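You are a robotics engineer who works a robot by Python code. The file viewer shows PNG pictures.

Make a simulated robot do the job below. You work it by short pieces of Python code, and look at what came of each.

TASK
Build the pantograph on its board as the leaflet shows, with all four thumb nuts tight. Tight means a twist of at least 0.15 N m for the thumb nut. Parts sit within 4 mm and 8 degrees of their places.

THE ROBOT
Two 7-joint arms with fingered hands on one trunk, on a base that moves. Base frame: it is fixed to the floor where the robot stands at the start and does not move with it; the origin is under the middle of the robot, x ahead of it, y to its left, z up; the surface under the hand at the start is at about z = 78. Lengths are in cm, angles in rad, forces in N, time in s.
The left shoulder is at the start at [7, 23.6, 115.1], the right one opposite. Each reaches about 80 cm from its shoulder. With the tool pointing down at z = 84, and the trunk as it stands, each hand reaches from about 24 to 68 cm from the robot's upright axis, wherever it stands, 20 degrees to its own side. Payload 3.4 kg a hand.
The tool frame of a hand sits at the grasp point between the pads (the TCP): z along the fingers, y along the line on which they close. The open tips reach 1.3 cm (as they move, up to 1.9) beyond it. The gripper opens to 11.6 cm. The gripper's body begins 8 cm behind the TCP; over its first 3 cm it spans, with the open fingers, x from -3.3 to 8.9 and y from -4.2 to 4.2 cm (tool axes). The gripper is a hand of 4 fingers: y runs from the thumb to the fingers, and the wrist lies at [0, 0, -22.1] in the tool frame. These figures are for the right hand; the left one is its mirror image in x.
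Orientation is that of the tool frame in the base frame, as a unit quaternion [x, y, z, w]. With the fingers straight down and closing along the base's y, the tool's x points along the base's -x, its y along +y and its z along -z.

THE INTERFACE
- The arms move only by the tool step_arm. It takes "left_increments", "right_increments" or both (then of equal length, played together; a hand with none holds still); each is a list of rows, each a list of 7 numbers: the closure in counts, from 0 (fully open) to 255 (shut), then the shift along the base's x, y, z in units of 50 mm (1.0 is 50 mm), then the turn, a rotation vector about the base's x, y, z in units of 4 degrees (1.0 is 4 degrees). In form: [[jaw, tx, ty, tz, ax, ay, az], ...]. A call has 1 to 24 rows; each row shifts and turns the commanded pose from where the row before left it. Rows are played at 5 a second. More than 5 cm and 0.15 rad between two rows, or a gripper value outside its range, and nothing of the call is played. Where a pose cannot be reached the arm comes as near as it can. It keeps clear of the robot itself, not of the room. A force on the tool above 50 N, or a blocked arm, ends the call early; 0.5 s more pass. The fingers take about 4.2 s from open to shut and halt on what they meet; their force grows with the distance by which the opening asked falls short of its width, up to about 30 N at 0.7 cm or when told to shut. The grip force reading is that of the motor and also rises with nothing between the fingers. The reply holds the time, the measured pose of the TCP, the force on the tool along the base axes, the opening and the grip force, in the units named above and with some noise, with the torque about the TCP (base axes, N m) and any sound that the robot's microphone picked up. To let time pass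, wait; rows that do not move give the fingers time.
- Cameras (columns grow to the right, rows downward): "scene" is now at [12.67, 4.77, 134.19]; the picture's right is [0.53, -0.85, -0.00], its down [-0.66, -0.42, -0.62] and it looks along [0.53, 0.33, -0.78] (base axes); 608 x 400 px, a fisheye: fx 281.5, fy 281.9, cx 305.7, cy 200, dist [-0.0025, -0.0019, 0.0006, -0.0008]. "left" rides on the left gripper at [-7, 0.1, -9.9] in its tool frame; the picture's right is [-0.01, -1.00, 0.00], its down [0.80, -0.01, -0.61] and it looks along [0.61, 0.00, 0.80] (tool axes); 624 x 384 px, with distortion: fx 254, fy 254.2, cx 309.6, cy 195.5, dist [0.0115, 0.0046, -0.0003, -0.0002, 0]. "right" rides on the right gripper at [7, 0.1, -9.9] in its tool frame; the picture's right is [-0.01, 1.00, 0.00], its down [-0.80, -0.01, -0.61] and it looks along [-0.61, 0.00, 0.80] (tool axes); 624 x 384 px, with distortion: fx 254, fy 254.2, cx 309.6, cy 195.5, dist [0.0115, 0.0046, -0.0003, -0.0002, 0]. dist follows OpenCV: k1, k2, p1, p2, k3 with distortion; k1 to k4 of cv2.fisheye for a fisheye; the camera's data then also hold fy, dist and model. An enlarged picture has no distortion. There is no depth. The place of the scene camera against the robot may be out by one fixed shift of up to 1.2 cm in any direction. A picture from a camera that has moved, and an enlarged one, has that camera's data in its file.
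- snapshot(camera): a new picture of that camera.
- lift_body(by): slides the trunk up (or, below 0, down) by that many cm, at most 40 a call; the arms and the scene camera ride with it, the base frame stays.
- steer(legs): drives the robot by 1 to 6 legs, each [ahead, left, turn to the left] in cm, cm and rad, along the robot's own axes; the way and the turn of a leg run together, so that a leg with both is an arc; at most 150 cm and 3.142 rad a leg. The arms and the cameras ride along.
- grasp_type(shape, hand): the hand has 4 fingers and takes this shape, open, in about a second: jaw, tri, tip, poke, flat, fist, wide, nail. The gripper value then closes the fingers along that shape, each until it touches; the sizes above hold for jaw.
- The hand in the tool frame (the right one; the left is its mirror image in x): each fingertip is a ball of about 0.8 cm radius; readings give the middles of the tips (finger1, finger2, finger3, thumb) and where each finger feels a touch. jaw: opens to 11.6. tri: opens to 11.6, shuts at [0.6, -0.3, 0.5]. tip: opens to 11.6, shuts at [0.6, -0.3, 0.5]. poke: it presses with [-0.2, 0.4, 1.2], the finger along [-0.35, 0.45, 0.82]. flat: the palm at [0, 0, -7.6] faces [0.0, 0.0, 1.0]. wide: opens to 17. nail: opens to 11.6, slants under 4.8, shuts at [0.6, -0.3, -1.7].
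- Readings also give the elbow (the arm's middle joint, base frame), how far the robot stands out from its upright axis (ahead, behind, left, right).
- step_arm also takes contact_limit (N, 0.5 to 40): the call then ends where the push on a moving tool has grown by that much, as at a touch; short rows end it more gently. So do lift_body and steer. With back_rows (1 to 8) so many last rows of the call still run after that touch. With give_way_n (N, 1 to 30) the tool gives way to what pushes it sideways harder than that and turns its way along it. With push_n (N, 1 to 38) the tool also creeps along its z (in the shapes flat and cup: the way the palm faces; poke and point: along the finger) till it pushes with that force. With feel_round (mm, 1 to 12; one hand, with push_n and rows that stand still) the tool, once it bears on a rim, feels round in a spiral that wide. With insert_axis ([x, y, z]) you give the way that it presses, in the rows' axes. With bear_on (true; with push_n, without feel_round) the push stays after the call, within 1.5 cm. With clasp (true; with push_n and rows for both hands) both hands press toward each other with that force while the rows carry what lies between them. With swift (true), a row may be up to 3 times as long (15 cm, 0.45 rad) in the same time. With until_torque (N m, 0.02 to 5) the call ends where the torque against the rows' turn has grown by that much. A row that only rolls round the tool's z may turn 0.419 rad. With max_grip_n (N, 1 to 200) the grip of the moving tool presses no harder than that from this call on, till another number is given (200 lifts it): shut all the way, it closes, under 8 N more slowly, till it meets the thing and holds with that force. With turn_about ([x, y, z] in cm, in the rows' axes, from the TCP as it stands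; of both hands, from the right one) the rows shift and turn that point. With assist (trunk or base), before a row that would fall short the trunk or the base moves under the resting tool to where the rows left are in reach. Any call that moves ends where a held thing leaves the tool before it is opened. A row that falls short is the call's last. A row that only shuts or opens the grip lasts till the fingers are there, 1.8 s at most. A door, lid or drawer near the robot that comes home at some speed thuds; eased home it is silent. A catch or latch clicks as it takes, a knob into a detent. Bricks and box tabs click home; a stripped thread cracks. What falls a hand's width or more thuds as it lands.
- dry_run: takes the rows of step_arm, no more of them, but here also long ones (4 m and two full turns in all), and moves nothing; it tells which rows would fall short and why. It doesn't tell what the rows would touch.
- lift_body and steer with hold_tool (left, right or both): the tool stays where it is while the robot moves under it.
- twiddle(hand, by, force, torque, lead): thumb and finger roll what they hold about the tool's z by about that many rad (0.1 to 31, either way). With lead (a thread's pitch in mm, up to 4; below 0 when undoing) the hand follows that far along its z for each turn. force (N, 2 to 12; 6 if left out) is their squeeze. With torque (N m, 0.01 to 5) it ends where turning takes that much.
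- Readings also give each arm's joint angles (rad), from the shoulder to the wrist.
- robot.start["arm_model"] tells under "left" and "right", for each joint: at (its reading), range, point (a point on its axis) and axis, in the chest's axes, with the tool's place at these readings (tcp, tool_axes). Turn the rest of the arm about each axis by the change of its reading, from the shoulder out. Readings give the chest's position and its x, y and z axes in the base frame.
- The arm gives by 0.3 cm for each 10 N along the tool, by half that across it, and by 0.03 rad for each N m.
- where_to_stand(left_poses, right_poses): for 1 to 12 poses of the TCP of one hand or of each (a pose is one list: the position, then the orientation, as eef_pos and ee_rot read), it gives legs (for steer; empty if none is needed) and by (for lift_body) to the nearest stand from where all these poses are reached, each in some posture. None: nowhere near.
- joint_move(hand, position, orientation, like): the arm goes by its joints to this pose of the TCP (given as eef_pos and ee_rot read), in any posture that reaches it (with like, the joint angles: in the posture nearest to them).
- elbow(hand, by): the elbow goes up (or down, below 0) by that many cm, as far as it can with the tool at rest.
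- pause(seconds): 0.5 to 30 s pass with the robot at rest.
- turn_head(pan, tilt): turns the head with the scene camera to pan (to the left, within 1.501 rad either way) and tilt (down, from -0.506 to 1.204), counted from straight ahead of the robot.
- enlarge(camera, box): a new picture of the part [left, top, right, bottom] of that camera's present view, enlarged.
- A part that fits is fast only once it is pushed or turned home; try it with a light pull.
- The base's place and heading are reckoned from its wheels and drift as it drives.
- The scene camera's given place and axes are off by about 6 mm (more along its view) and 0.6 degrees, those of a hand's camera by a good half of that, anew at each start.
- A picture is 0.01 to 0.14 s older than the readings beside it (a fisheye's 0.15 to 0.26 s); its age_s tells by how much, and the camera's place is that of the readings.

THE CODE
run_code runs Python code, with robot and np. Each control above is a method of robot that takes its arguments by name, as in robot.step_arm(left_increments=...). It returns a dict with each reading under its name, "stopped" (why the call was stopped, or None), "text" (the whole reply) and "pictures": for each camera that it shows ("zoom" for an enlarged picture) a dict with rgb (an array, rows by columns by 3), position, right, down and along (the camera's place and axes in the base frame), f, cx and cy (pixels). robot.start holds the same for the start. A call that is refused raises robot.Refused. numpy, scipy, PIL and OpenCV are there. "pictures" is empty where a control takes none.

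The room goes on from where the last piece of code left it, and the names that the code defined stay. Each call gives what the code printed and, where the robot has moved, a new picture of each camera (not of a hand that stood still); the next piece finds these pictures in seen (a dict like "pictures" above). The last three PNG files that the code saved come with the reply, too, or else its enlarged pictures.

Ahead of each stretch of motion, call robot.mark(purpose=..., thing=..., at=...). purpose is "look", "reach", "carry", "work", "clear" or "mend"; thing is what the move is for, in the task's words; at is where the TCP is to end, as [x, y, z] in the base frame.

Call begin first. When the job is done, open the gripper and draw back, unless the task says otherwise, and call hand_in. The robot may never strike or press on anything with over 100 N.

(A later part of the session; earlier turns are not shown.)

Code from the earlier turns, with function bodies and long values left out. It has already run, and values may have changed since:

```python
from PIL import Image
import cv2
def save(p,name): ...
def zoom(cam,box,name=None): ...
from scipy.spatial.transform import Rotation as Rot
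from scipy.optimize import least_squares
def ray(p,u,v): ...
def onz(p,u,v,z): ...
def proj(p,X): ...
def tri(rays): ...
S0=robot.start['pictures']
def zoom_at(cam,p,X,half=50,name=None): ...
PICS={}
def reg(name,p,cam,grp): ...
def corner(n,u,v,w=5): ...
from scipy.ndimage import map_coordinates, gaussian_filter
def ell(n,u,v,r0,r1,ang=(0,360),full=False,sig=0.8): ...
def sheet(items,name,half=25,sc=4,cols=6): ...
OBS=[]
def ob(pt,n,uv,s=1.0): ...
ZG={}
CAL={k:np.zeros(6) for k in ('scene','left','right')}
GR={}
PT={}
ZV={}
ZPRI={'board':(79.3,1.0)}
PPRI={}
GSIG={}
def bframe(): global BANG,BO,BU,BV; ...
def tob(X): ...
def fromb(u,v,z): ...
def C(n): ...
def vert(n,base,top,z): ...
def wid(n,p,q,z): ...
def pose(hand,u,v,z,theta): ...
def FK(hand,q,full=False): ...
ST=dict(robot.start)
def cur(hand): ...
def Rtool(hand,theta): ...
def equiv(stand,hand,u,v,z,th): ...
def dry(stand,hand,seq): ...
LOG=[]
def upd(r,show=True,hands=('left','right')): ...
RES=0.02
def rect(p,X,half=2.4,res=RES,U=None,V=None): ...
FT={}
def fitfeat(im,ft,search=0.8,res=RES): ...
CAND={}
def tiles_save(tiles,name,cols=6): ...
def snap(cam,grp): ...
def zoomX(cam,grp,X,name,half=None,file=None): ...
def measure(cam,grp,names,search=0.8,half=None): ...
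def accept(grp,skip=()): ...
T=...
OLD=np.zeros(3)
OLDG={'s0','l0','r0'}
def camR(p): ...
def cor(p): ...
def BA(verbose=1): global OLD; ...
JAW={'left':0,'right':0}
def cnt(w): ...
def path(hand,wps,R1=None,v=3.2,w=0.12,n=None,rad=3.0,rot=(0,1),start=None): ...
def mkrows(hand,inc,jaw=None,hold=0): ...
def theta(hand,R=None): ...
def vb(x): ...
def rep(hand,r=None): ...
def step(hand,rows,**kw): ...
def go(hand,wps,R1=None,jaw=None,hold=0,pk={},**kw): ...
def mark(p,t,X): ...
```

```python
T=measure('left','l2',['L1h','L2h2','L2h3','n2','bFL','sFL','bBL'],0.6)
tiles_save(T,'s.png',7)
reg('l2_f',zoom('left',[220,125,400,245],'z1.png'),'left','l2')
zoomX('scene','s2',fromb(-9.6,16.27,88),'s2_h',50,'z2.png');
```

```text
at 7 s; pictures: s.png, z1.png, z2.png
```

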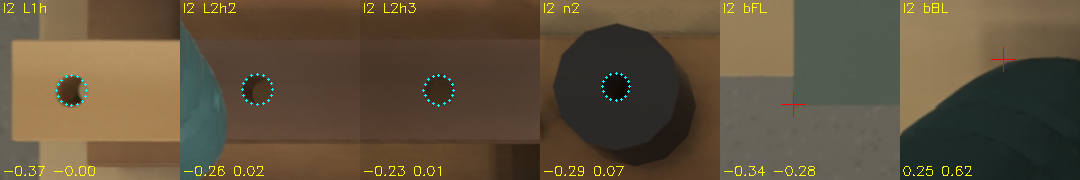

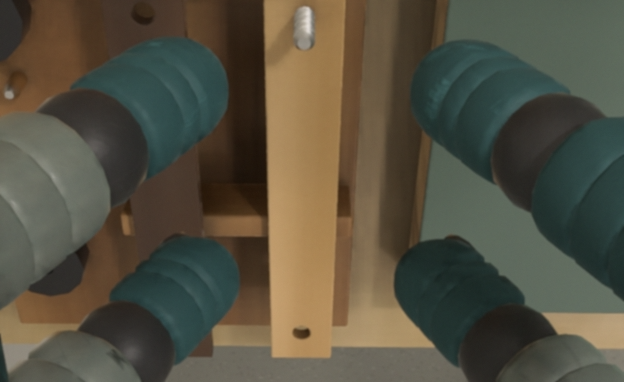

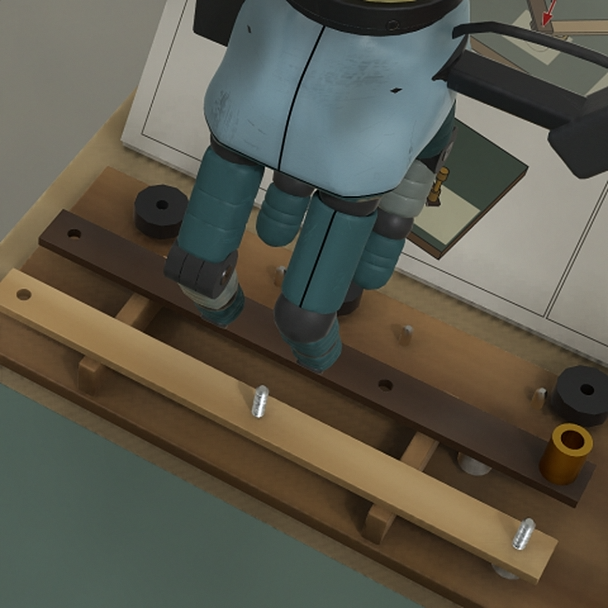

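```python
accept('l2',['bBL']); BA()
def draw_sphere(im,p,X,r,col=(255,0,0)):
    d=X-p['position']; L=np.linalg.norm(d); d/=L; a_=np.cross(d,[0,0,1]); a_/=np.linalg.norm(a_); b_=np.cross(d,a_)
    rr=r*L/np.sqrt(L*L-r*r)
    for q in proj(p,[X+rr*(np.cos(t)*a_+np.sin(t)*b_) for t in np.linspace(0,2*np.pi,40)]): cv2.circle(im,(int(round(q[0])),int(round(q[1]))),1,col,-1)
def draw_circle(im,p,X,r,col=(0,255,255),R=np.eye(3),n=24):
    for q in proj(p,[X+r*(np.cos(t)*R[:,0]+np.sin(t)*R[:,1]) for t in np.linspace(0,2*np.pi,n,endpoint=False)]): cv2.circle(im,(int(round(q[0])),int(round(q[1]))),1,col,-1)
p=C('l2_f'); im=p['rgb'].copy(); P,R=cur('left')
for sx in(-1,1):
    for sy in (-1,1): draw_sphere(im,p,P+R@[1.9*sx,2.07*sy,0.5],0.8)
Image.fromarray(im).resize((1248,764)).save('z1.png')
print('cam in tool',R.T@(PICS['l2']['position']-P),R.T@camR(PICS['l2']))
for k in ('L1h','L2h2','L2h3','n2'): print(k,tob(PT[k]))
print(tob(P))
```

```text
cost 23.7 306 136 old [ 0.078  0.021 -0.009]
scene [0.601 0.338 0.456] [-0.348  0.674 -0.769] +- [0.176 0.236 0.277] [0.156 0.203 0.212]
left [-0.054 -0.105 -0.458] [ 0.039  0.013 -0.129] +- [0.13  0.198 0.245] [0.176 0.172 0.202]
right [ 0.225 -0.278  0.022] [0.313 0.2   0.257] +- [0.144 0.224 0.254] [0.199 0.186 0.21 ]
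{'L1h': (81.25, 0.33), 'L2': (81.29, 0.34), 'Pboss': (81.32, 0.34), 'Pfl': (80.53, 0.34), 'Ptip': (82.87, 0.33), 'S1h': (81.23, 0.36), 'S2': (81.21, 0.34), 'board': (80.24, 0.33), 'holder': (83.22, 0.35), 'nut': (80.36, 0.34), 'ring': (80.66, 0.33)}
  r1 [ 0.01  -0.002  0.057] [-0.048 -0.031  0.025]
  l1 [ 0.017 -0.007  0.012] [ 0.006  0.026 -0.024]
  l2 [-0.001 -0.004  0.002] [ 0.016 -0.006  0.008]
cam in tool [-7.037 -0.016 -9.934] [[-0.009  0.795  0.607]
 [-1.    -0.006 -0.006]
 [-0.001 -0.607  0.795]]
L1h [-20.926  16.164  81.254]
L2h2 [-9.951 20.143 81.292]
L2h3 [-6.295 20.135 81.292]
n2 [-10.579  24.74   80.357]
[-9.34 16.07 90.11]
at 7 s; pictures: z1.png
```

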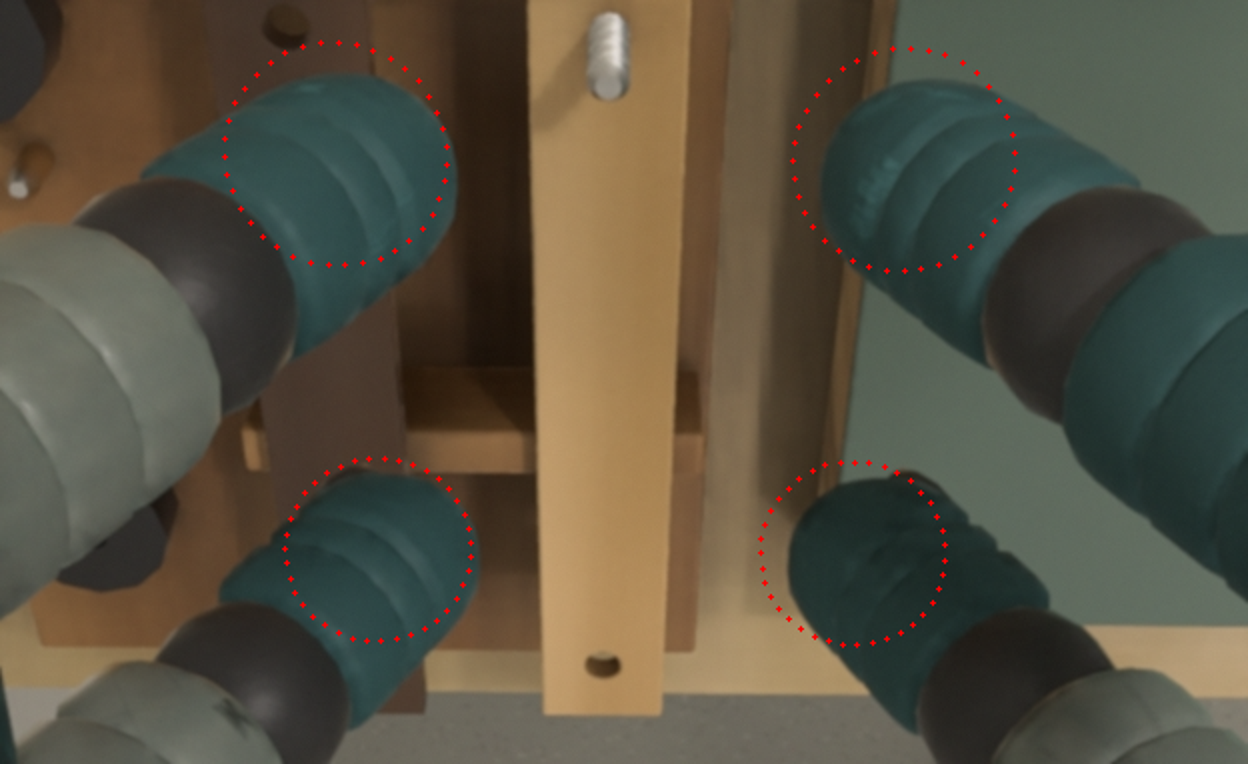

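```python
for l in LOG: print(l['right_eef_pos'],l['right_ee_rot'],l['chest position'],l['robot x, y, heading'],l['left_eef_pos'],l['left_ee_rot'])
for i in range(3):
    for cam in ('right','left','scene'):
        p=robot.snapshot(camera=cam)['pictures'][cam]; print(cam,p['position'],p['right'].round(4).tolist(),p['along'].round(4).tolist())
for g in ('r1','l1','s1','l2','s2'): p=PICS[g]; print(g,p['position'],p['right'].round(4).tolist(),p['along'].round(4).tolist())
```

```text
[48.39, 9.9, 112.09] [-0.196, 0.981, -0.001, -0.001] [9.95, -4.16, 114.93] [9.63, -4.22, 0.394] [29.27, 39.38, 110.41] [-0.196, 0.981, -0.001, -0.001]
[48.27, 10.01, 112.01] [-0.196, 0.981, -0.001, -0.001] [9.79, -4.13, 115.18] [9.64, -4.23, 0.394] [49.38, 28.96, 90.11] [0.555, 0.832, -0.002, 0.0]
right [ 41.68   7.3  122.03] [-0.3778, 0.9258, -0.0025] [0.5617, 0.2272, -0.7955]
left [ 52.09  22.49 100.06] [-0.9199, -0.3922, 0.0042] [-0.2405, 0.5554, -0.796]
scene [ 19.63   5.   134.27] [0.8163, -0.5776, -0.0012] [0.3576, 0.507, -0.7843]
right [ 41.68   7.3  122.03] [-0.3778, 0.9258, -0.0025] [0.5617, 0.2272, -0.7955]
left [ 52.09  22.49 100.06] [-0.9199, -0.3922, 0.0042] [-0.2405, 0.5554, -0.796]
scene [ 19.63   5.   134.27] [0.8163, -0.5776, -0.0012] [0.3576, 0.507, -0.7843]
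right [ 41.68   7.3  122.03] [-0.3778, 0.9258, -0.0025] [0.5617, 0.2272, -0.7955]
left [ 52.09  22.49 100.06] [-0.9199, -0.3922, 0.0042] [-0.2405, 0.5554, -0.796]
scene [ 19.63   5.   134.27] [0.8163, -0.5776, -0.0012] [0.3576, 0.507, -0.7843]
r1 [ 41.83   7.25 121.95] [-0.3786, 0.9255, -0.0006] [0.5599, 0.2284, -0.7964]
l1 [ 35.75  42.33 120.37] [0.3935, -0.9194, 0.0009] [-0.5599, -0.2403, -0.7929]
s1 [ 19.58   5.05 134.18] [0.8162, -0.5777, -0.0007] [0.3579, 0.5067, -0.7843]
l2 [ 52.09  22.49 100.06] [-0.9199, -0.3922, 0.0042] [-0.2405, 0.5554, -0.796]
s2 [ 19.63   5.   134.27] [0.8163, -0.5776, -0.0012] [0.3576, 0.507, -0.7843]
at 7 s; pictures: none, as the robot has not moved
```

```python
NOM={'left':(np.array([-7.0,0.1,-9.92]),None),'right':(np.array([7.0,0.1,-9.92]),None)}
Rt0=np.diag([-1.,1,-1])
for h in NOM: NOM[h]=(NOM[h][0],Rt0.T@camR(S0[h])); print(h,NOM[h][1].round(4).tolist())
def toolcam(p,cal=None):
    h=p['cam']; c=CAL[h] if cal is None else cal; q=dict(p); R=NOM[h][1]
    q['position']=NOM[h][0]+R@c[:3]; q['right'],q['down'],q['along']=(R@Rot.from_rotvec(c[3:]).as_matrix()).T
    return q
ims=[]
for n,box in dict(r2_a=[110,120,240,250],r2_b=[390,120,520,250]).items(): reg(n,zoom('right',box),'right','r2')
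for n,w,sc in (('r2_a',11.6,1),('r2_b',11.6,1),('l1',11.6,2)):
    p=toolcam(PICS[n]); im=p['rgb'].copy()
    if sc>1:
        im=cv2.resize(im,None,fx=sc,fy=sc,interpolation=cv2.INTER_CUBIC); p=dict(p,f=p['f']*sc,fy=p['fy']*sc,cx=(p['cx']+.5)*sc-.5,cy=(p['cy']+.5)*sc-.5)
    for sx in(-1,1):
        for sy in (-1,1): draw_sphere(im,p,np.array([1.9*sx,(w/2+0.8)*sy,0.5]),0.8)
    ims.append(im)
Image.fromarray(np.vstack([np.hstack(ims[:2]),ims[2][220:520]])).save('z1.png')
```

```text
left [[-0.0092, 0.7948, 0.6068], [-1.0, -0.0066, -0.0064], [-0.0011, -0.6068, 0.7948]]
right [[-0.0092, -0.7949, -0.6067], [1.0, -0.0068, -0.0062], [0.0008, -0.6067, 0.7949]]
at 7 s; pictures: z1.png
```

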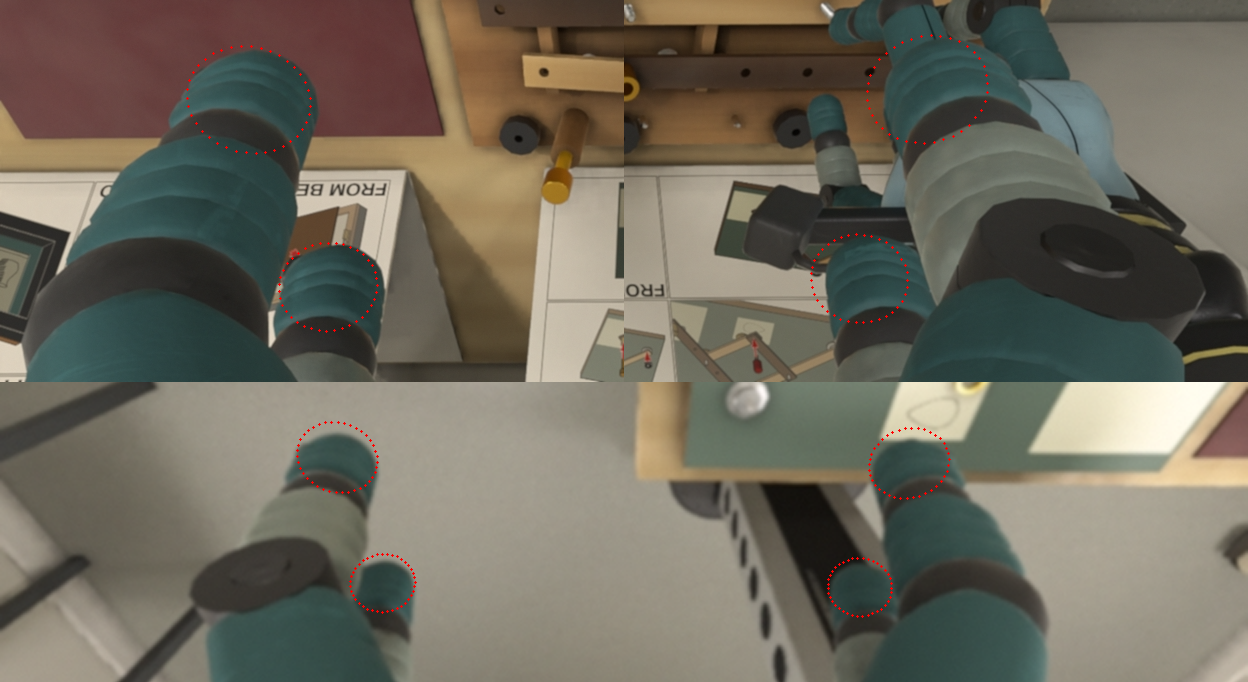

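```python
SIL=[]
def sil(n,c,pts,rng=5):
    p=toolcam(PICS[n]); c=np.array(c,float); uc=proj(p,c); im=gaussian_filter(p['rgb'].astype(float),(0.8,0.8,0))
    for q in pts:
        q=np.array(q,float); d=(q-uc)/np.linalg.norm(q-uc); t=np.arange(-rng,rng,0.1)
        pr=np.stack([map_coordinates(im[...,k],[q[1]+t*d[1],q[0]+t*d[0]],order=3) for k in range(3)],1)
        e=q+d*t[np.linalg.norm(np.gradient(pr,axis=0),axis=1).argmax()]
        _,dd=ray(p,*e); SIL.append((p['cam'],camR(p).T@dd,c))
sil('l2_f',(-1.9,2.1,.5),[(228,87),(218,57),(190,39)]); sil('l2_f',(-1.9,-2.1,.5),[(411.5,92),(422,60),(452,41)])
sil('l2_f',(1.9,2.1,.5),[(239.5,280),(231,254),(206,238)]); sil('l2_f',(1.9,-2.1,.5),[(394.5,284),(403,256),(427,240)])
sil('r2_a',(1.9,-6.6,.5),[(316,100),(300,70),(255,50)]); sil('r2_a',(-1.9,-6.6,.5),[(383,280),(370,257),(335,245)])
sil('r2_b',(1.9,6.6,.5),[(262,95),(275,58)],3); sil('r2_b',(-1.9,6.6,.5),[(203,275),(214,247),(243,236)],3)
sil('l1',(-1.9,6.6,.5),[(189,152),(170,136),(183.5,141.5)],2.5); sil('l1',(1.9,6.6,.5),[(207,212),(193,200)],2.5); sil('l1',(-1.9,-6.6,.5),[(436.5,154),(456.5,139)],2); sil('l1',(1.9,-6.6,.5),[(415.5,213),(430,201)],2)
def silres(cal,rv):
    out=[]
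    for h,d,c in SIL:
        R=NOM[h][1]; o=NOM[h][0]+R@cal[h][:3]; dd=R@(d+np.cross(cal[h][3:],d)); dd/=np.linalg.norm(dd)
        out.append(np.linalg.norm(np.cross(c-o,dd))-rv)
    return np.array(out)
def f_(x): return silres({'left':np.r_[x[:3],CAL['left'][3:]],'right':np.r_[x[3:6],CAL['right'][3:]]},x[6])
s=least_squares(f_,[0]*6+[.75]); print(s.x,s.fun, np.sqrt(np.diag(np.linalg.inv(s.jac.T@s.jac)))*s.fun.std())
```

```text
[-0.082 -0.235 -0.563  0.031 -0.256  0.055  0.732] [ 0.025 -0.    -0.026  0.018 -0.005 -0.024  0.029  0.035  0.074 -0.008  0.001  0.019 -0.002 -0.028 -0.015  0.013 -0.003  0.014  0.01  -0.047  0.001  0.016
  0.04  -0.023 -0.045 -0.056 -0.029 -0.002 -0.017 -0.017  0.012  0.039] [0.009 0.019 0.043 0.012 0.019 0.037 0.014]
at 7 s; pictures: none, as the robot has not moved
```

```python
def BA(verbose=1):
    global OLD
    pts=sorted({o[0] for o in OBS}); grps=sorted({PICS[o[1]]['grp'] for o in OBS}); zk=sorted({ZG.get(k,k) for k in pts}); cams=list(CAL)
    gp={}
    for o in OBS: gp.setdefault(PICS[o[1]]['grp'],PICS[o[1]])
    R0=np.array([camR(gp[g]) for g in grps]); P0=np.array([gp[g]['position'] for g in grps]); gc=np.array([cams.index(gp[g]['cam']) for g in grps]); go_=np.array([g in OLDG for g in grps])
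    og=np.array([grps.index(PICS[o[1]]['grp']) for o in OBS]); op=np.array([pts.index(o[0]) for o in OBS]); pz=np.array([zk.index(ZG.get(k,k)) for k in pts])
    xy=[];w=[]
    for o in OBS:
        p=PICS[o[1]]; _,d=ray(p,o[2],o[3]); c=np.linalg.solve(np.stack([p['right'],p['down'],p['along']],1),d); xy.append(c[:2]/c[2])
        if o[0] not in PT: PT[o[0]]=onz(cor(p),o[2],o[3],ZV.get(ZG.get(o[0],o[0]),81))
        dist=np.linalg.norm(PT[o[0]]-p['position'])
        w.append(1/np.hypot(0.7*o[4]/p['f'],0.012/dist/c[2]**1.5))
    xy=np.array(xy); w=np.array(w)
    z0=[ZV[k] if k in ZV else [PT[q][2] for q in pts if ZG.get(q,q)==k][0] for k in zk]
    x0=np.concatenate([CAL[k] for k in cams]+[GR.get(g,np.zeros(6)) for g in grps]+[PT[k][:2] for k in pts]+[z0,OLD])
    i1=6*len(cams); i2=i1+6*len(grps); i3=i2+2*len(pts)
    def unpack(x): return x[:i1].reshape(-1,6),x[i1:i2].reshape(-1,6),np.c_[x[i2:i3].reshape(-1,2),x[i3:-3][pz]],x[i3:-3],x[-3:]
    cs=np.array([[.9,.9,1.1,.01,.01,.01] if k.startswith('scene') else [.35,.35,.45,.006,.006,.006] for k in cams])
    gs=np.array([GSIG.get(k,1)*np.array([.07]*3+[.0013]*3) for k in grps])
    sc=np.array([cams.index(s[0]) for s in SIL]); sd_=np.array([s[1] for s in SIL]); sC=np.array([NOM[s[0]][1].T@(s[2]-NOM[s[0]][0]) for s in SIL])
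    def res(x):
        cal,g,P,zv,old=unpack(x); c=cal[gc]+g
        pos=P0+np.einsum('gij,gj->gi',R0,c[:,:3]); R=R0@Rot.from_rotvec(c[:,3:]).as_matrix()
        Rz=Rot.from_rotvec([0,0,old[2]]).as_matrix(); pos[go_]=pos[go_]@Rz.T+[old[0],old[1],0]; R[go_]=Rz@R[go_]
        cc=np.einsum('oji,oj->oi',R[og],P[op]-pos[og])
        r=[((cc[:,:2]/cc[:,2:]-xy)*w[:,None]).ravel(),(cal/cs).ravel(),(g/gs).ravel(),old/[2,2,.05]]
        r.append((np.linalg.norm(np.cross(sC-cal[sc,:3],sd_+np.cross(cal[sc,3:],sd_)),axis=1)-0.74)/0.08)
        for k,(m,s) in ZPRI.items():
            if k in zk: r.append([(zv[zk.index(k)]-m)/s])
        for k,(m,s) in PPRI.items():
            if k in pts: r.append((P[pts.index(k)]-m)/s)
        return np.concatenate(r)
    s=least_squares(res,x0,x_scale='jac',max_nfev=5)
    s=least_squares(res,s.x,loss='soft_l1',f_scale=2,x_scale='jac',max_nfev=12)
    cal,g,P,zv,OLD=unpack(s.x); CAL.update(zip(cams,cal)); GR.update(zip(grps,g)); PT.update(zip(pts,P)); ZV.update(zip(zk,zv))
    sd=np.sqrt(np.diag(np.linalg.pinv(s.jac.T@s.jac))); cS,_,PS,zS,_=unpack(sd); bframe()
    if verbose:
        print('cost %.1f'%s.cost,len(s.fun),len(s.x))
        for i,k in enumerate(cams): print(k,CAL[k][:3],np.degrees(CAL[k][3:]),'+-',cS[i][:3],np.degrees(cS[i][3:]))
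        print({k:(round(float(zv[i]),2),round(float(zS[i]),2)) for i,k in enumerate(zk)})
        for k in (grps if verbose>1 else list(gp)[-3:]): print(' ',k,GR[k][:3],np.degrees(GR[k][3:]))
        if verbose>1:
            for i,k in enumerate(pts): print(k,tob(P[i]),PS[i])
    e=s.fun[:2*len(OBS)].reshape(-1,2)
    for o,ee in zip(OBS,e):
        if np.hypot(*ee)>3.5: print('  res',o[0],o[1],ee)
def est(grp,show=True):
    p=C(grp); t=toolcam(p); R=camR(p)@camR(t).T; P=p['position']-R@t['position']
    if show: print('est',grp,tob(P),'th %.2f'%theta(p['cam'],R),'tilt',np.degrees(vb(R[:,2])[:2]))
    return P,R
BA(2); est('l2');
```

```text
cost 24.5 338 136
scene [0.642 0.413 0.335] [-0.339  0.723 -0.702] +- [0.143 0.147 0.113] [0.129 0.149 0.145]
left [-0.069 -0.262 -0.509] [-0.037 -0.045 -0.051] +- [0.037 0.043 0.067] [0.141 0.117 0.133]
right [ 0.046 -0.256  0.044] [0.349 0.166 0.337] +- [0.051 0.055 0.068] [0.15  0.134 0.137]
{'L1h': (81.09, 0.12), 'L2': (81.12, 0.13), 'Pboss': (81.14, 0.15), 'Pfl': (80.34, 0.14), 'Ptip': (82.69, 0.13), 'S1h': (81.04, 0.19), 'S2': (81.02, 0.15), 'board': (80.06, 0.12), 'holder': (83.05, 0.17), 'nut': (80.18, 0.14), 'ring': (80.47, 0.12)}
  l0 [-0.011  0.028 -0.044] [-0.01   0.003  0.014]
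  l1 [0.048 0.005 0.019] [-0.011  0.022 -0.008]
  l2 [-0.032 -0.029  0.041] [ 0.021 -0.029 -0.011]
  r0 [ 0.017 -0.015 -0.089] [ 0.033  0.034 -0.009]
  r1 [0.019 0.004 0.06 ] [-0.014 -0.016  0.026]
  s0 [ 0.057 -0.017  0.029] [-0.017  0.035  0.004]
  s1 [-0.052  0.019 -0.028] [ 0.012 -0.024 -0.014]
L1h [-21.016  16.231  81.088] [0.078 0.082 0.123]
L2h0 [-21.007  20.234  81.123] [0.084 0.096 0.127]
L2h1 [-13.668  20.233  81.123] [0.078 0.084 0.127]
L2h2 [-9.992 20.227 81.123] [0.074 0.078 0.127]
L2h3 [-6.32  20.219 81.123] [0.076 0.074 0.127]
Pboss [-16.5    -5.969  81.135] [0.088 0.078 0.151]
Pfl [-16.523  -5.998  80.338] [0.084 0.073 0.139]
Ptip [-16.525  -6.005  82.687] [0.082 0.071 0.129]
S1h [17.109 20.068 81.037] [0.153 0.087 0.185]
S2hL [ 8.047 16.262 81.021] [0.1   0.073 0.148]
S2hR [19.072 16.255 81.021] [0.124 0.087 0.148]
bBL [-21.007  12.507  80.062] [0.08  0.083 0.122]
bBR [21.018 12.496 80.062] [0.119 0.09  0.122]
bFL [-21.031 -12.507  80.062] [0.094 0.081 0.122]
bFR [ 21.02  -12.496  80.062] [0.11  0.107 0.122]
holder [ 1.02 20.27 83.05] [0.114 0.082 0.165]
n1 [-19.046  24.564  80.184] [0.093 0.109 0.141]
n2 [-10.624  24.845  80.184] [0.087 0.094 0.141]
n3 [ 0.558 25.26  80.184] [0.1   0.087 0.141]
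n4 [19.566 25.085 80.184] [0.138 0.098 0.141]
pBL [ 8.68  -0.383 80.062] [0.082 0.07  0.122]
pBR [20.639 -0.387 80.062] [0.107 0.091 0.122]
pFL [  8.68  -10.627  80.062] [0.088 0.085 0.122]
pFR [ 20.635 -10.627  80.062] [0.108 0.102 0.122]
rA [-0.933  9.588 80.466] [0.072 0.061 0.121]
rB [ 6.861  1.793 80.466] [0.078 0.066 0.121]
rC [ 0.826 -4.209 80.466] [0.078 0.075 0.121]
sBL [-4.479 -3.471 80.062] [0.072 0.063 0.122]
sBR [ 2.57  -3.483 80.062] [0.076 0.067 0.122]
sFL [-4.467 -9.512 80.062] [0.077 0.073 0.122]
sFR [ 2.58  -9.512 80.062] [0.08  0.077 0.122]
est l2 [-9.437 15.995 90.073] th 180.22 tilt [ 0.139 -0.148]
at 7 s; pictures: none, as the robot has not moved
```

```python
r=go('left',[fromb(-9.4,16.2,83.1)],Rtool('left',179.9),pk=dict(start=est('l2'),v=2))
T=measure('left','l3',['L1h','L2h3','n2','bBL'],0.5)
tiles_save(T,'s.png',7)
def rectview(cam,grp,X,half=6,res=0.02,name='z1.png',zh=None,th=0):
    if zh: n=grp+'_rv'; zoomX(cam,grp,X,n,zh)
    else: n=grp
    U=np.cos(np.radians(th))*BU+np.sin(np.radians(th))*BV
    im=rect(C(n),X,half,res,U,np.cross([0,0,1],U)); m=im.shape[0]//2
    for k in range(-int(half),int(half)+1):
        for j in range(-int(half),int(half)+1): cv2.circle(im,(m+int(round(k/res)),m+int(round(j/res))),2 if k==0 and j==0 else 1,(255,0,0),-1)
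    if name: Image.fromarray(im).save(name)
    return im
rectview('left','l3',fromb(-8,16.2,81.1),6,zh=170);
```

```text
est l2 [-9.437 15.995 90.073] th 180.22 tilt [ 0.139 -0.148]
left t 8.4 pos [-9.328 16.289 83.12 ] th 179.84 tilt [-0.159  0.032] F [ 0.239 -0.207  0.   ] T [-0.008 -0.018 -0.02 ] w 2.49 g 0.0 stopped None
   tips [[-1.95, 2.05, 0.46], [1.9, 2.15, 0.54], [1.98, -2.05, 0.5], [-1.84, -2.1, 0.54]] q [1.45, 0.651, -1.707, 1.609, 1.461, -1.367, 0.965] elbow [-31.866  -3.306 112.04 ] chest [9.8, -4.14, 115.18]
    {"left joints allow a turn about the tool's z of": [3.84, -2.094]}
at 8 s; pictures: scene, left, s.png, z1.png
```

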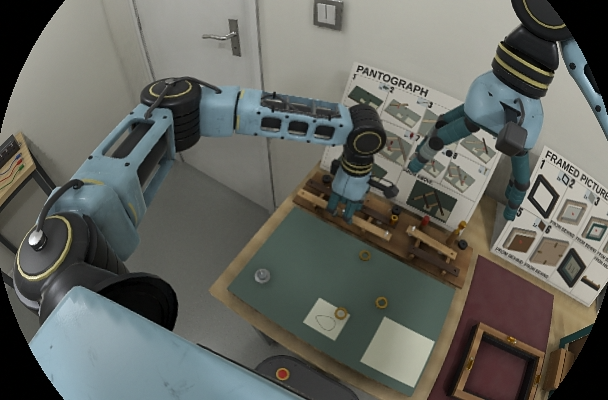

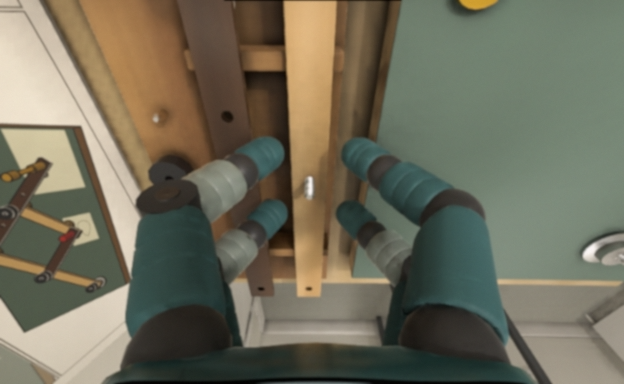

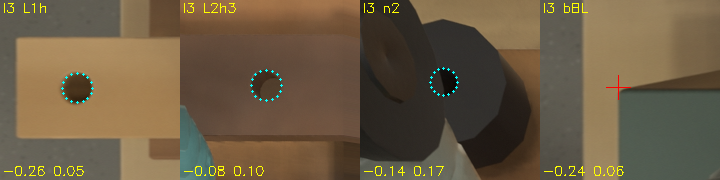

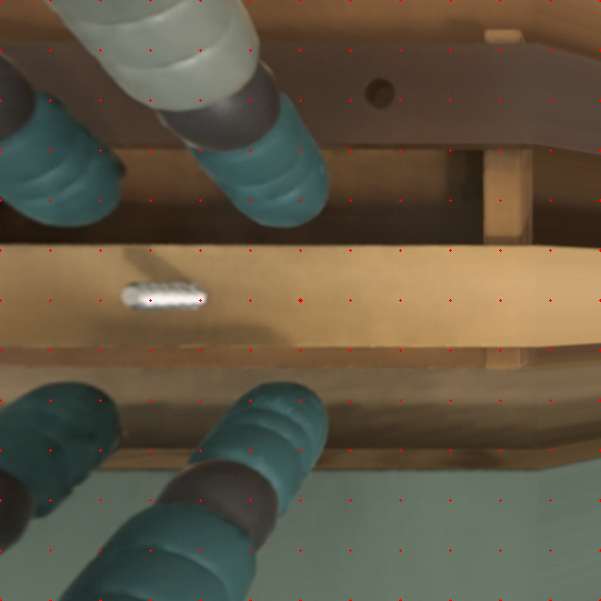

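```python
T=measure('left','l3',['L2h0'],0.5); tiles_save(T,'s.png')
accept('l3',['n2']); BA(); E=est('l3'); print(tob(PT['L1h']))
vbar=tob(PT['L1h'])[1]-0.02
r=go('left',[fromb(-9.4,vbar,ZV['L2']+0.36)],None,pk=dict(start=E,n=4),contact_limit=4)
if r['stopped'] is None:
    r=step('left',mkrows('left',[],255,hold=2),max_grip_n=14)
```

```text
cost 26.0 352 142
scene [0.658 0.395 0.37 ] [-0.306  0.726 -0.686] +- [0.141 0.138 0.109] [0.118 0.144 0.14 ]
left [-0.063 -0.253 -0.51 ] [ 0.005 -0.054 -0.045] +- [0.037 0.04  0.064] [0.127 0.115 0.127]
right [ 0.043 -0.26   0.049] [0.311 0.184 0.369] +- [0.051 0.054 0.067] [0.141 0.129 0.133]
{'L1h': (81.17, 0.1), 'L2': (81.2, 0.1), 'Pboss': (81.19, 0.14), 'Pfl': (80.4, 0.12), 'Ptip': (82.74, 0.11), 'S1h': (81.11, 0.17), 'S2': (81.09, 0.13), 'board': (80.12, 0.1), 'holder': (83.12, 0.15), 'nut': (80.27, 0.12), 'ring': (80.53, 0.1)}
  l1 [0.055 0.004 0.01 ] [-0.01   0.031 -0.004]
  l2 [-0.052  0.009  0.018] [ 0.001 -0.04  -0.017]
  l3 [ 0.034 -0.049  0.033] [ 0.026  0.007 -0.001]
est l3 [-9.324 16.067 83.198] th 179.76 tilt [-0.192  0.098]
[-20.981  16.193  81.174]
left t 9.7 pos [-9.472 16.348 81.52 ] th 179.86 tilt [-0.159  0.032] F [-0.576 -0.088  0.5  ] T [-0.003  0.045  0.01 ] w 2.49 g 0.0 stopped None
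   tips [[-1.95, 2.05, 0.46], [1.9, 2.15, 0.54], [1.98, -2.05, 0.5], [-1.84, -2.1, 0.54]] q [1.419, 0.641, -1.717, 1.581, 1.44, -1.339, 0.955] elbow [-31.475  -3.397 110.81 ] chest [9.79, -4.14, 115.18]
    {"left joints allow a turn about the tool's z of": [3.84, -2.094]}
left t 11.0 pos [-9.476 16.339 81.5  ] th 179.86 tilt [-0.159  0.032] F [ 0.038  0.093 -0.2  ] T [-0.022 -0.002  0.   ] w 1.66 g 13.9 stopped None
   tips [[-1.86, 1.47, 0.48], [1.88, 1.54, 0.36], [1.98, -1.53, 0.4], [-1.86, -1.45, 0.42]] q [1.419, 0.641, -1.717, 1.581, 1.438, -1.339, 0.955] elbow [-31.475  -3.397 110.81 ] chest [9.79, -4.14, 115.18]
    {'left_mean force': [0.14, -0.07, 0.42], 'left_touch': [[-1.87, 1.05, 0.6], [1.87, 1.0, 0.44], [1.88, -1.04, 0.39], [-1.9, -0.97, 0.38]], 'right_mean force': [0.0, 0.03, -0.02], "left joints allow a turn about the tool's z of": [3.84, -2.094]}
at 11 s; pictures: scene, left, s.png
```

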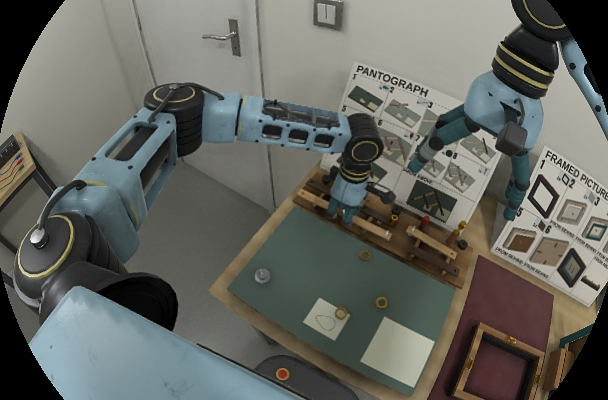

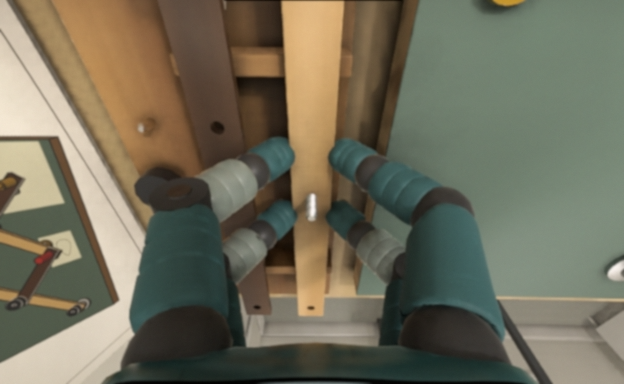

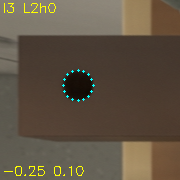

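```python
def pnp(grp,skip=(),sig=1.0):
    oo=[o for (g,k),o in CAND.items() if g==grp and k not in skip]
    def f(x):
        GR[grp]=x; r=[x/(sig*np.array([.07]*3+[.0013]*3))]
        for o in oo:
            p=C(o[1]); c_,d=ray(p,o[2],o[3]); r.append(np.cross(PT[o[0]]-c_,d)/0.02)
        return np.concatenate(r)
    s=least_squares(f,np.zeros(6),loss='soft_l1',f_scale=2,x_scale=[.07]*3+[.0013]*3); GR[grp]=s.x
    print('pnp',grp,s.x[:3],np.degrees(s.x[3:]),{o[0]:round(float(np.linalg.norm(e))*0.02,3) for o,e in zip(oo,s.fun[6:].reshape(-1,3))})
def inhand(hand,grp,Xt,ft=('circ',[(0.3,0)]),search=0.5,lab='h'):
    if grp not in PICS: snap(hand,grp)
    Xt=np.array(Xt,float); n=grp+'_in'+lab
    reg(n,zoom_at(hand,toolcam(PICS[grp]),Xt,52),hand,grp); p=toolcam(PICS[n])
    sg=1 if hand=='left' else -1; V=np.array([sg,0,0.]); U=np.array([0,sg,0.])
    im=rect(p,Xt,2.4,RES,U,V); du,dv,s=fitfeat(im,ft,search); X=Xt+du*U+dv*V
    for r_,_ in ft[1]:
        for a_ in np.linspace(0,2*np.pi,16,endpoint=False): cv2.circle(im,(int(round(120+(du+r_*np.cos(a_))/RES)),int(round(120-(dv+r_*np.sin(a_))/RES))),1,(0,255,255),-1)
    t=np.ascontiguousarray(im[30:210,30:210]); cv2.putText(t,n,(2,12),0,0.45,(255,255,0),1)
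    print('inhand',n,X); return X,t
T=measure('left','l4',['L2h0','L2h3','bBL'],0.5); pnp('l4'); E=est('l4')
h,t=inhand('left','l4',E[1].T@(PT['L1h']-E[0])); T.append(t); tiles_save(T,'s.png')
print('hole now',tob(E[0]+E[1]@h))
Pv=(PT['Ptip']+PT['Pfl'])/2; d=vb(PT['rA']-Pv); thL1=np.degrees(np.arctan2(d[1],d[0])); print('P-A',np.hypot(*d[:2]),thL1)
R1=Rtool('left',180+thL1); tgt=np.r_[Pv[:2],0]-np.r_[(R1@h)[:2],0]; tgt[2]=84.6
mark('carry','long light bar',np.r_[tgt[:2],81.7])
r=go('left',[E[0]+[0,0,5],tgt+[0,0,1.9],tgt],R1,pk=dict(start=E,v=2.2,w=0.09,rad=2.5,rot=(0.15,0.92)))
```

```text
pnp l4 [ 0.116 -0.062  0.076] [ 0.05   0.019 -0.199] {'L2h0': 0.083, 'L2h3': 0.01, 'bBL': 0.109}
est l4 [-9.496 16.122 81.417] th 179.84 tilt [-0.127  0.123]
inhand l4_inh [11.453 -0.098  0.268]
hole now [-20.95   16.057  81.174]
P-A 22.021072242635235 45.01080539722829
left t 14.4 pos [-8.308  2.326 84.7  ] th 224.96 tilt [-0.318 -0.064] F [ 0.353  0.071 -0.8  ] T [0.022 0.002 0.   ] w 1.66 g 13.9 stopped None
   tips [[-1.86, 1.47, 0.48], [1.88, 1.54, 0.36], [1.98, -1.53, 0.4], [-1.86, -1.45, 0.42]] q [1.475, 0.871, -1.751, 2.211, 1.363, -1.412, 2.143] elbow [-36.694  -6.844 112.25 ] chest [9.92, -4.05, 114.9]
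    {'left_touch': [[-1.82, 0.99, 0.51], [1.95, 0.99, 0.4], [1.87, -1.01, 0.38], [-1.92, -0.94, 0.43]], "left joints allow a turn about the tool's z of": [5.061, -0.873]}
at 14 s; pictures: scene, left, s.png
```

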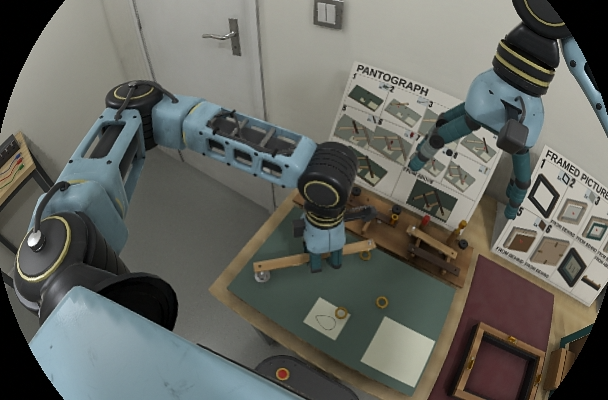

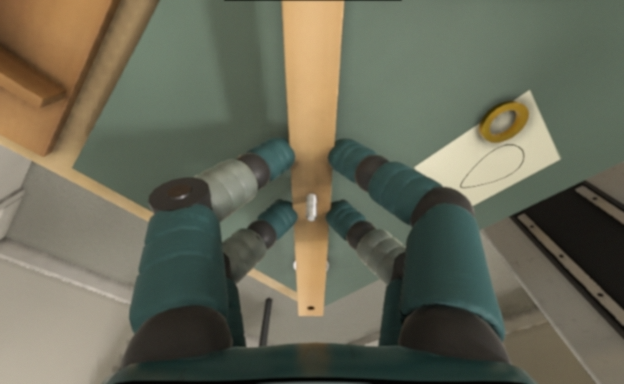

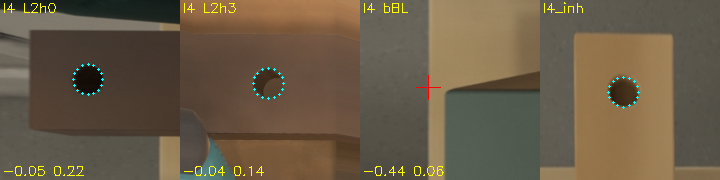

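```python
accept('l4',['bBL'])
T=measure('left','l5',['rC','sBR','sFR','sBL'],0.35)+measure('scene','s5',['bFL','sFL','sBL','rB','bBL','L2h0','pBL'],0.35)+measure('right','r5',['rB','bBR','S2hL','n2'],0.35)
h2,t=inhand('left','l5',h); T.append(t)
tiles_save(T,'s.png',8)
zoomX('scene','s5',PT['Ptip'],'s5_P',25,'z1.png')
zoomX('scene','s5',PT['rA']+[0,0,2],'s5_A',25); zoomX('right','r5',PT['rA']+[0,0,2],'r5_A',45); zoomX('left','l5',PT['Ptip'],'l5_P',70)
Image.fromarray(np.hstack([np.pad(PICS['s5_A']['rgb'],((0,156),(0,0),(0,0))),np.vstack([PICS['r5_A']['rgb'],PICS['l5_P']['rgb']])])).save('z2.png')
```

```text
inhand l5_inh [11.469 -0.088  0.268]
at 14 s; pictures: s.png, z1.png, z2.png
```

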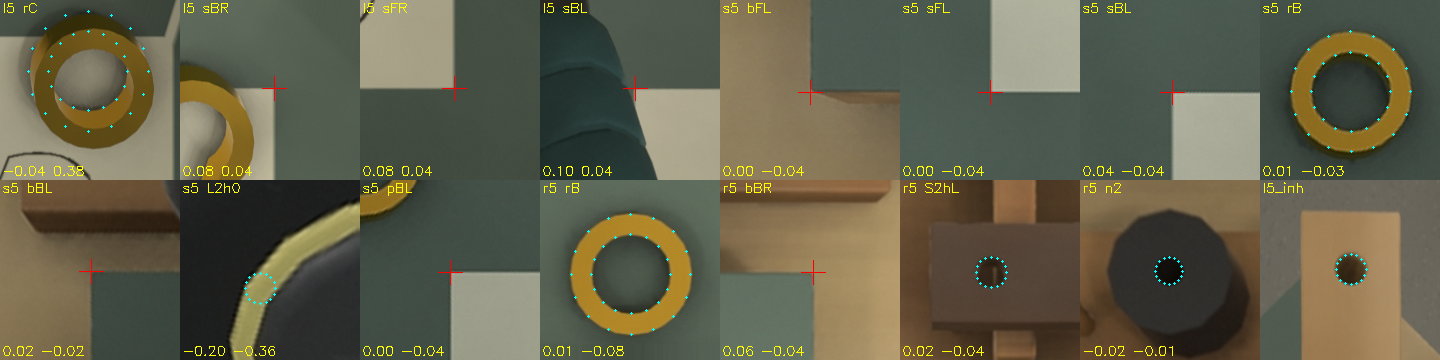

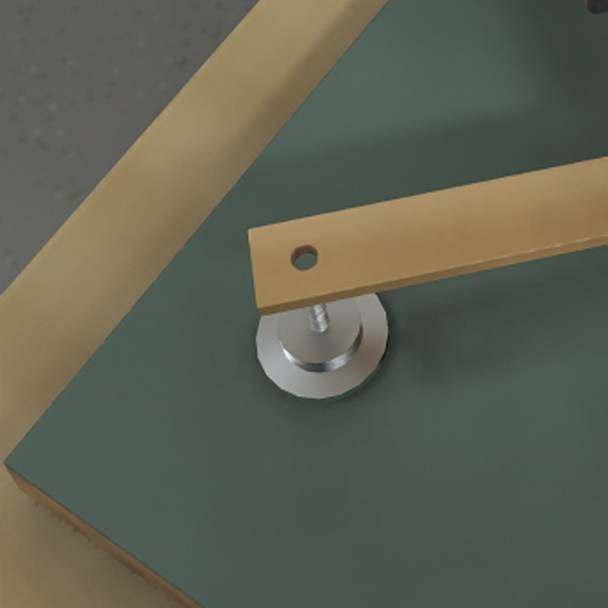

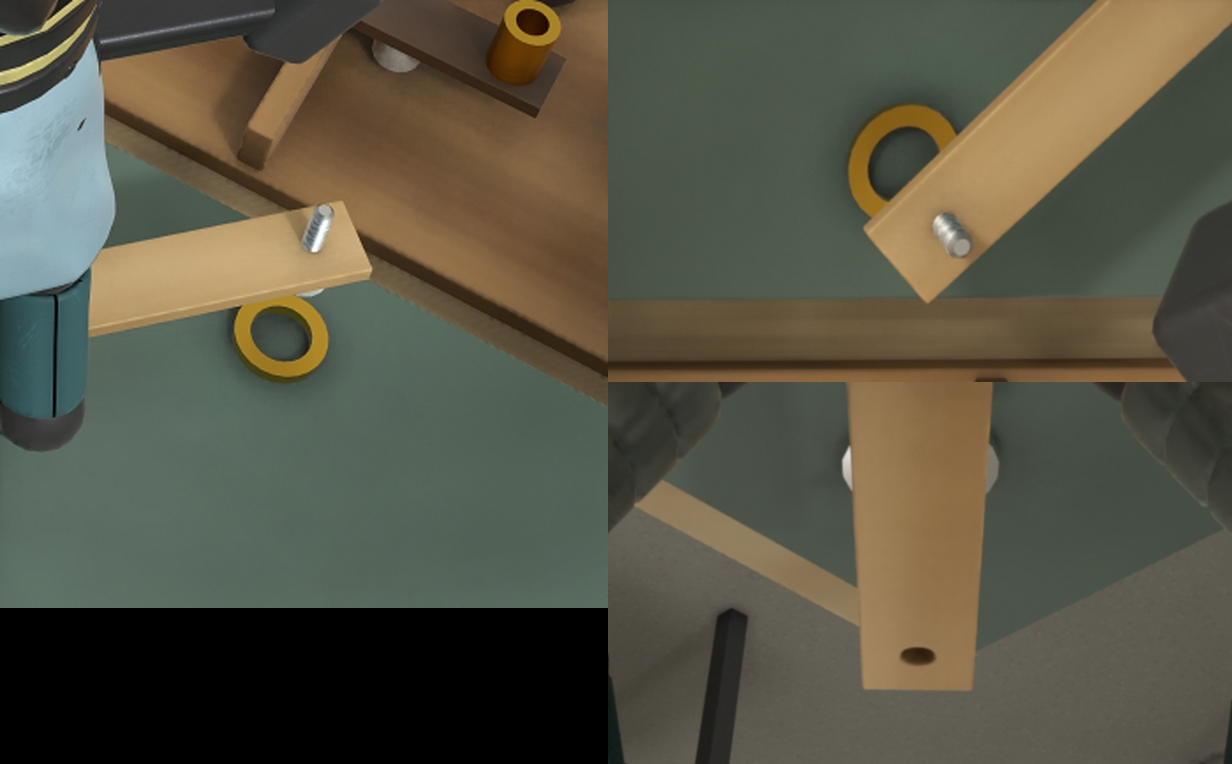

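```python
accept('l5',['rC']); accept('s5',['L2h0']); accept('r5')
ob('Pfl','s5_P',(322,337),2); ob('Pfl','l5_P',(312.5,85),3)
BA(); E=est('l5'); E4=est('l4')
def T3(*a): 
    X,e=tri([ray(C(n),u,v) for n,u,v in a]); print('  tri',tob(X),e); return X
H=T3(('s5_P',304,257.5),('l5_P',309.5,274))
A_=T3(('s5_A',324,211),('r5_A',353,247))
h,t=inhand('left','l5',[11.45,-0.09,E4[0][2]-ZV['L1h']])
print('hole by hand',tob(E[0]+E[1]@h))
for k in ('Ptip','Pfl','rA','rB','rC'): print(k,tob(PT[k]))
```

```text
cost 31.7 410 166
scene [0.703 0.429 0.349] [-0.243  0.693 -0.721] +- [0.13  0.126 0.098] [0.109 0.132 0.128]
left [-0.072 -0.247 -0.515] [ 0.024 -0.024 -0.094] +- [0.035 0.037 0.06 ] [0.111 0.109 0.119]
right [ 0.031 -0.273  0.072] [0.233 0.218 0.358] +- [0.049 0.053 0.065] [0.127 0.119 0.124]
{'L1h': (81.16, 0.08), 'L2': (81.18, 0.08), 'Pboss': (81.19, 0.12), 'Pfl': (80.37, 0.1), 'Ptip': (82.74, 0.1), 'S1h': (81.11, 0.16), 'S2': (81.09, 0.12), 'board': (80.11, 0.08), 'holder': (83.12, 0.14), 'nut': (80.26, 0.1), 'ring': (80.52, 0.09)}
  l5 [-0.033  0.041  0.038] [-0.013 -0.012 -0.001]
  s5 [ 0.005 -0.01   0.011] [ 0.006  0.003 -0.002]
  r5 [0.    0.004 0.057] [-0.014 -0.001 -0.003]
est l5 [-8.432  2.317 84.7  ] th 225.07 tilt [-0.282 -0.013]
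est l4 [-9.467 16.107 81.516] th 179.71 tilt [-0.161 -0.   ]
  tri [-16.543  -5.885  84.47 ] [0.053, 0.053]
  tri [-1.062  9.776 86.333] [0.034, 0.034]
inhand l5_inh [11.612 -0.106  0.353]
hole by hand [-16.56   -5.978  84.389]
Ptip [-16.501  -6.02   82.735]
Pfl [-16.5    -6.017  80.374]
rA [-0.928  9.577 80.522]
rB [ 6.861  1.782 80.522]
rC [ 0.829 -4.218 80.522]
at 14 s; pictures: 167_zoom.png
```

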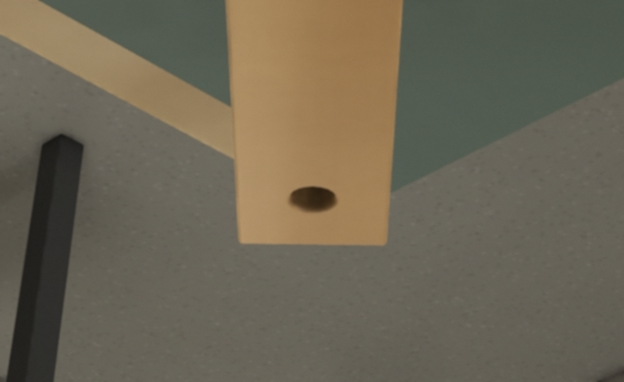

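```python
def align(E,pairs,dz=0):
    A=np.array([p[0][:2] for p in pairs]); B=np.array([p[1][:2] for p in pairs]); ang=0
    if len(pairs)>1:
        a_=A[1]-A[0]; b_=B[1]-B[0]; ang=np.arctan2(a_[0]*b_[1]-a_[1]*b_[0],a_@b_)
    Rz=Rot.from_rotvec([0,0,ang]).as_matrix(); ca=np.r_[A.mean(0),0]; cb=np.r_[B.mean(0),0]
    P=Rz@(E[0]-ca)+cb+[0,0,dz]; print('align',vb(P-E[0]),'deg %.2f'%np.degrees(ang))
    return P,Rz@E[1]
P2,R2_=align(E,[(fromb(-16.56,-5.90,0),PT['Ptip']),(A_,PT['rA'])],dz=-1.2)
r=go('left',[P2],R2_,pk=dict(start=E,n=4))
zoomX('scene','s6',PT['Ptip'],'s6_P',20)
zoomX('scene','s6',PT['rA']+[0,0,2],'s6_A',20); zoomX('right','r6',PT['rA']+[0,0,2],'r6_A',40); zoomX('left','l6',PT['Ptip'],'l6_P',52)
def quad(a,b,c,d,name='z1.png'):
    ims=[PICS[k]['rgb'] for k in (a,b,c,d) if k]; W=624
    ims=[np.pad(i,((0,0),(0,W-i.shape[1]),(0,0))) for i in ims]
    rows=[]
    for i in range(0,len(ims),2):
        pr=ims[i:i+2]; 
        if len(pr)==1: pr.append(np.zeros_like(pr[0]))
        Hh=max(x.shape[0] for x in pr); rows.append(np.hstack([np.pad(x,((0,Hh-x.shape[0]),(0,0),(0,0))) for x in pr]))
    Image.fromarray(np.vstack(rows)).save(name)
quad('s6_P','s6_A','l6_P','r6_A')
```

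```text
align [ 0.098 -0.162 -1.2  ] deg -0.28
left t 15.7 pos [-8.175  2.093 83.55 ] th 224.93 tilt [-0.318 -0.063] F [-0.234  0.745 -1.5  ] T [ 0.005 -0.013 -0.01 ] w 1.61 g 14.2 stopped None
   tips [[-1.86, 1.47, 0.48], [1.88, 1.54, 0.36], [1.98, -1.53, 0.4], [-1.86, -1.45, 0.42]] q [1.449, 0.864, -1.766, 2.204, 1.33, -1.393, 2.149] elbow [-36.567  -6.986 111.55 ] chest [9.92, -4.05, 114.9]
    {'left_touch': [[-1.93, 0.96, 0.45], [1.87, 1.01, 0.46], [1.82, -0.94, 0.41], [-1.92, -1.01, 0.44]], "left joints allow a turn about the tool's z of": [5.061, -0.873]}
at 16 s; pictures: scene, left, z1.png
```

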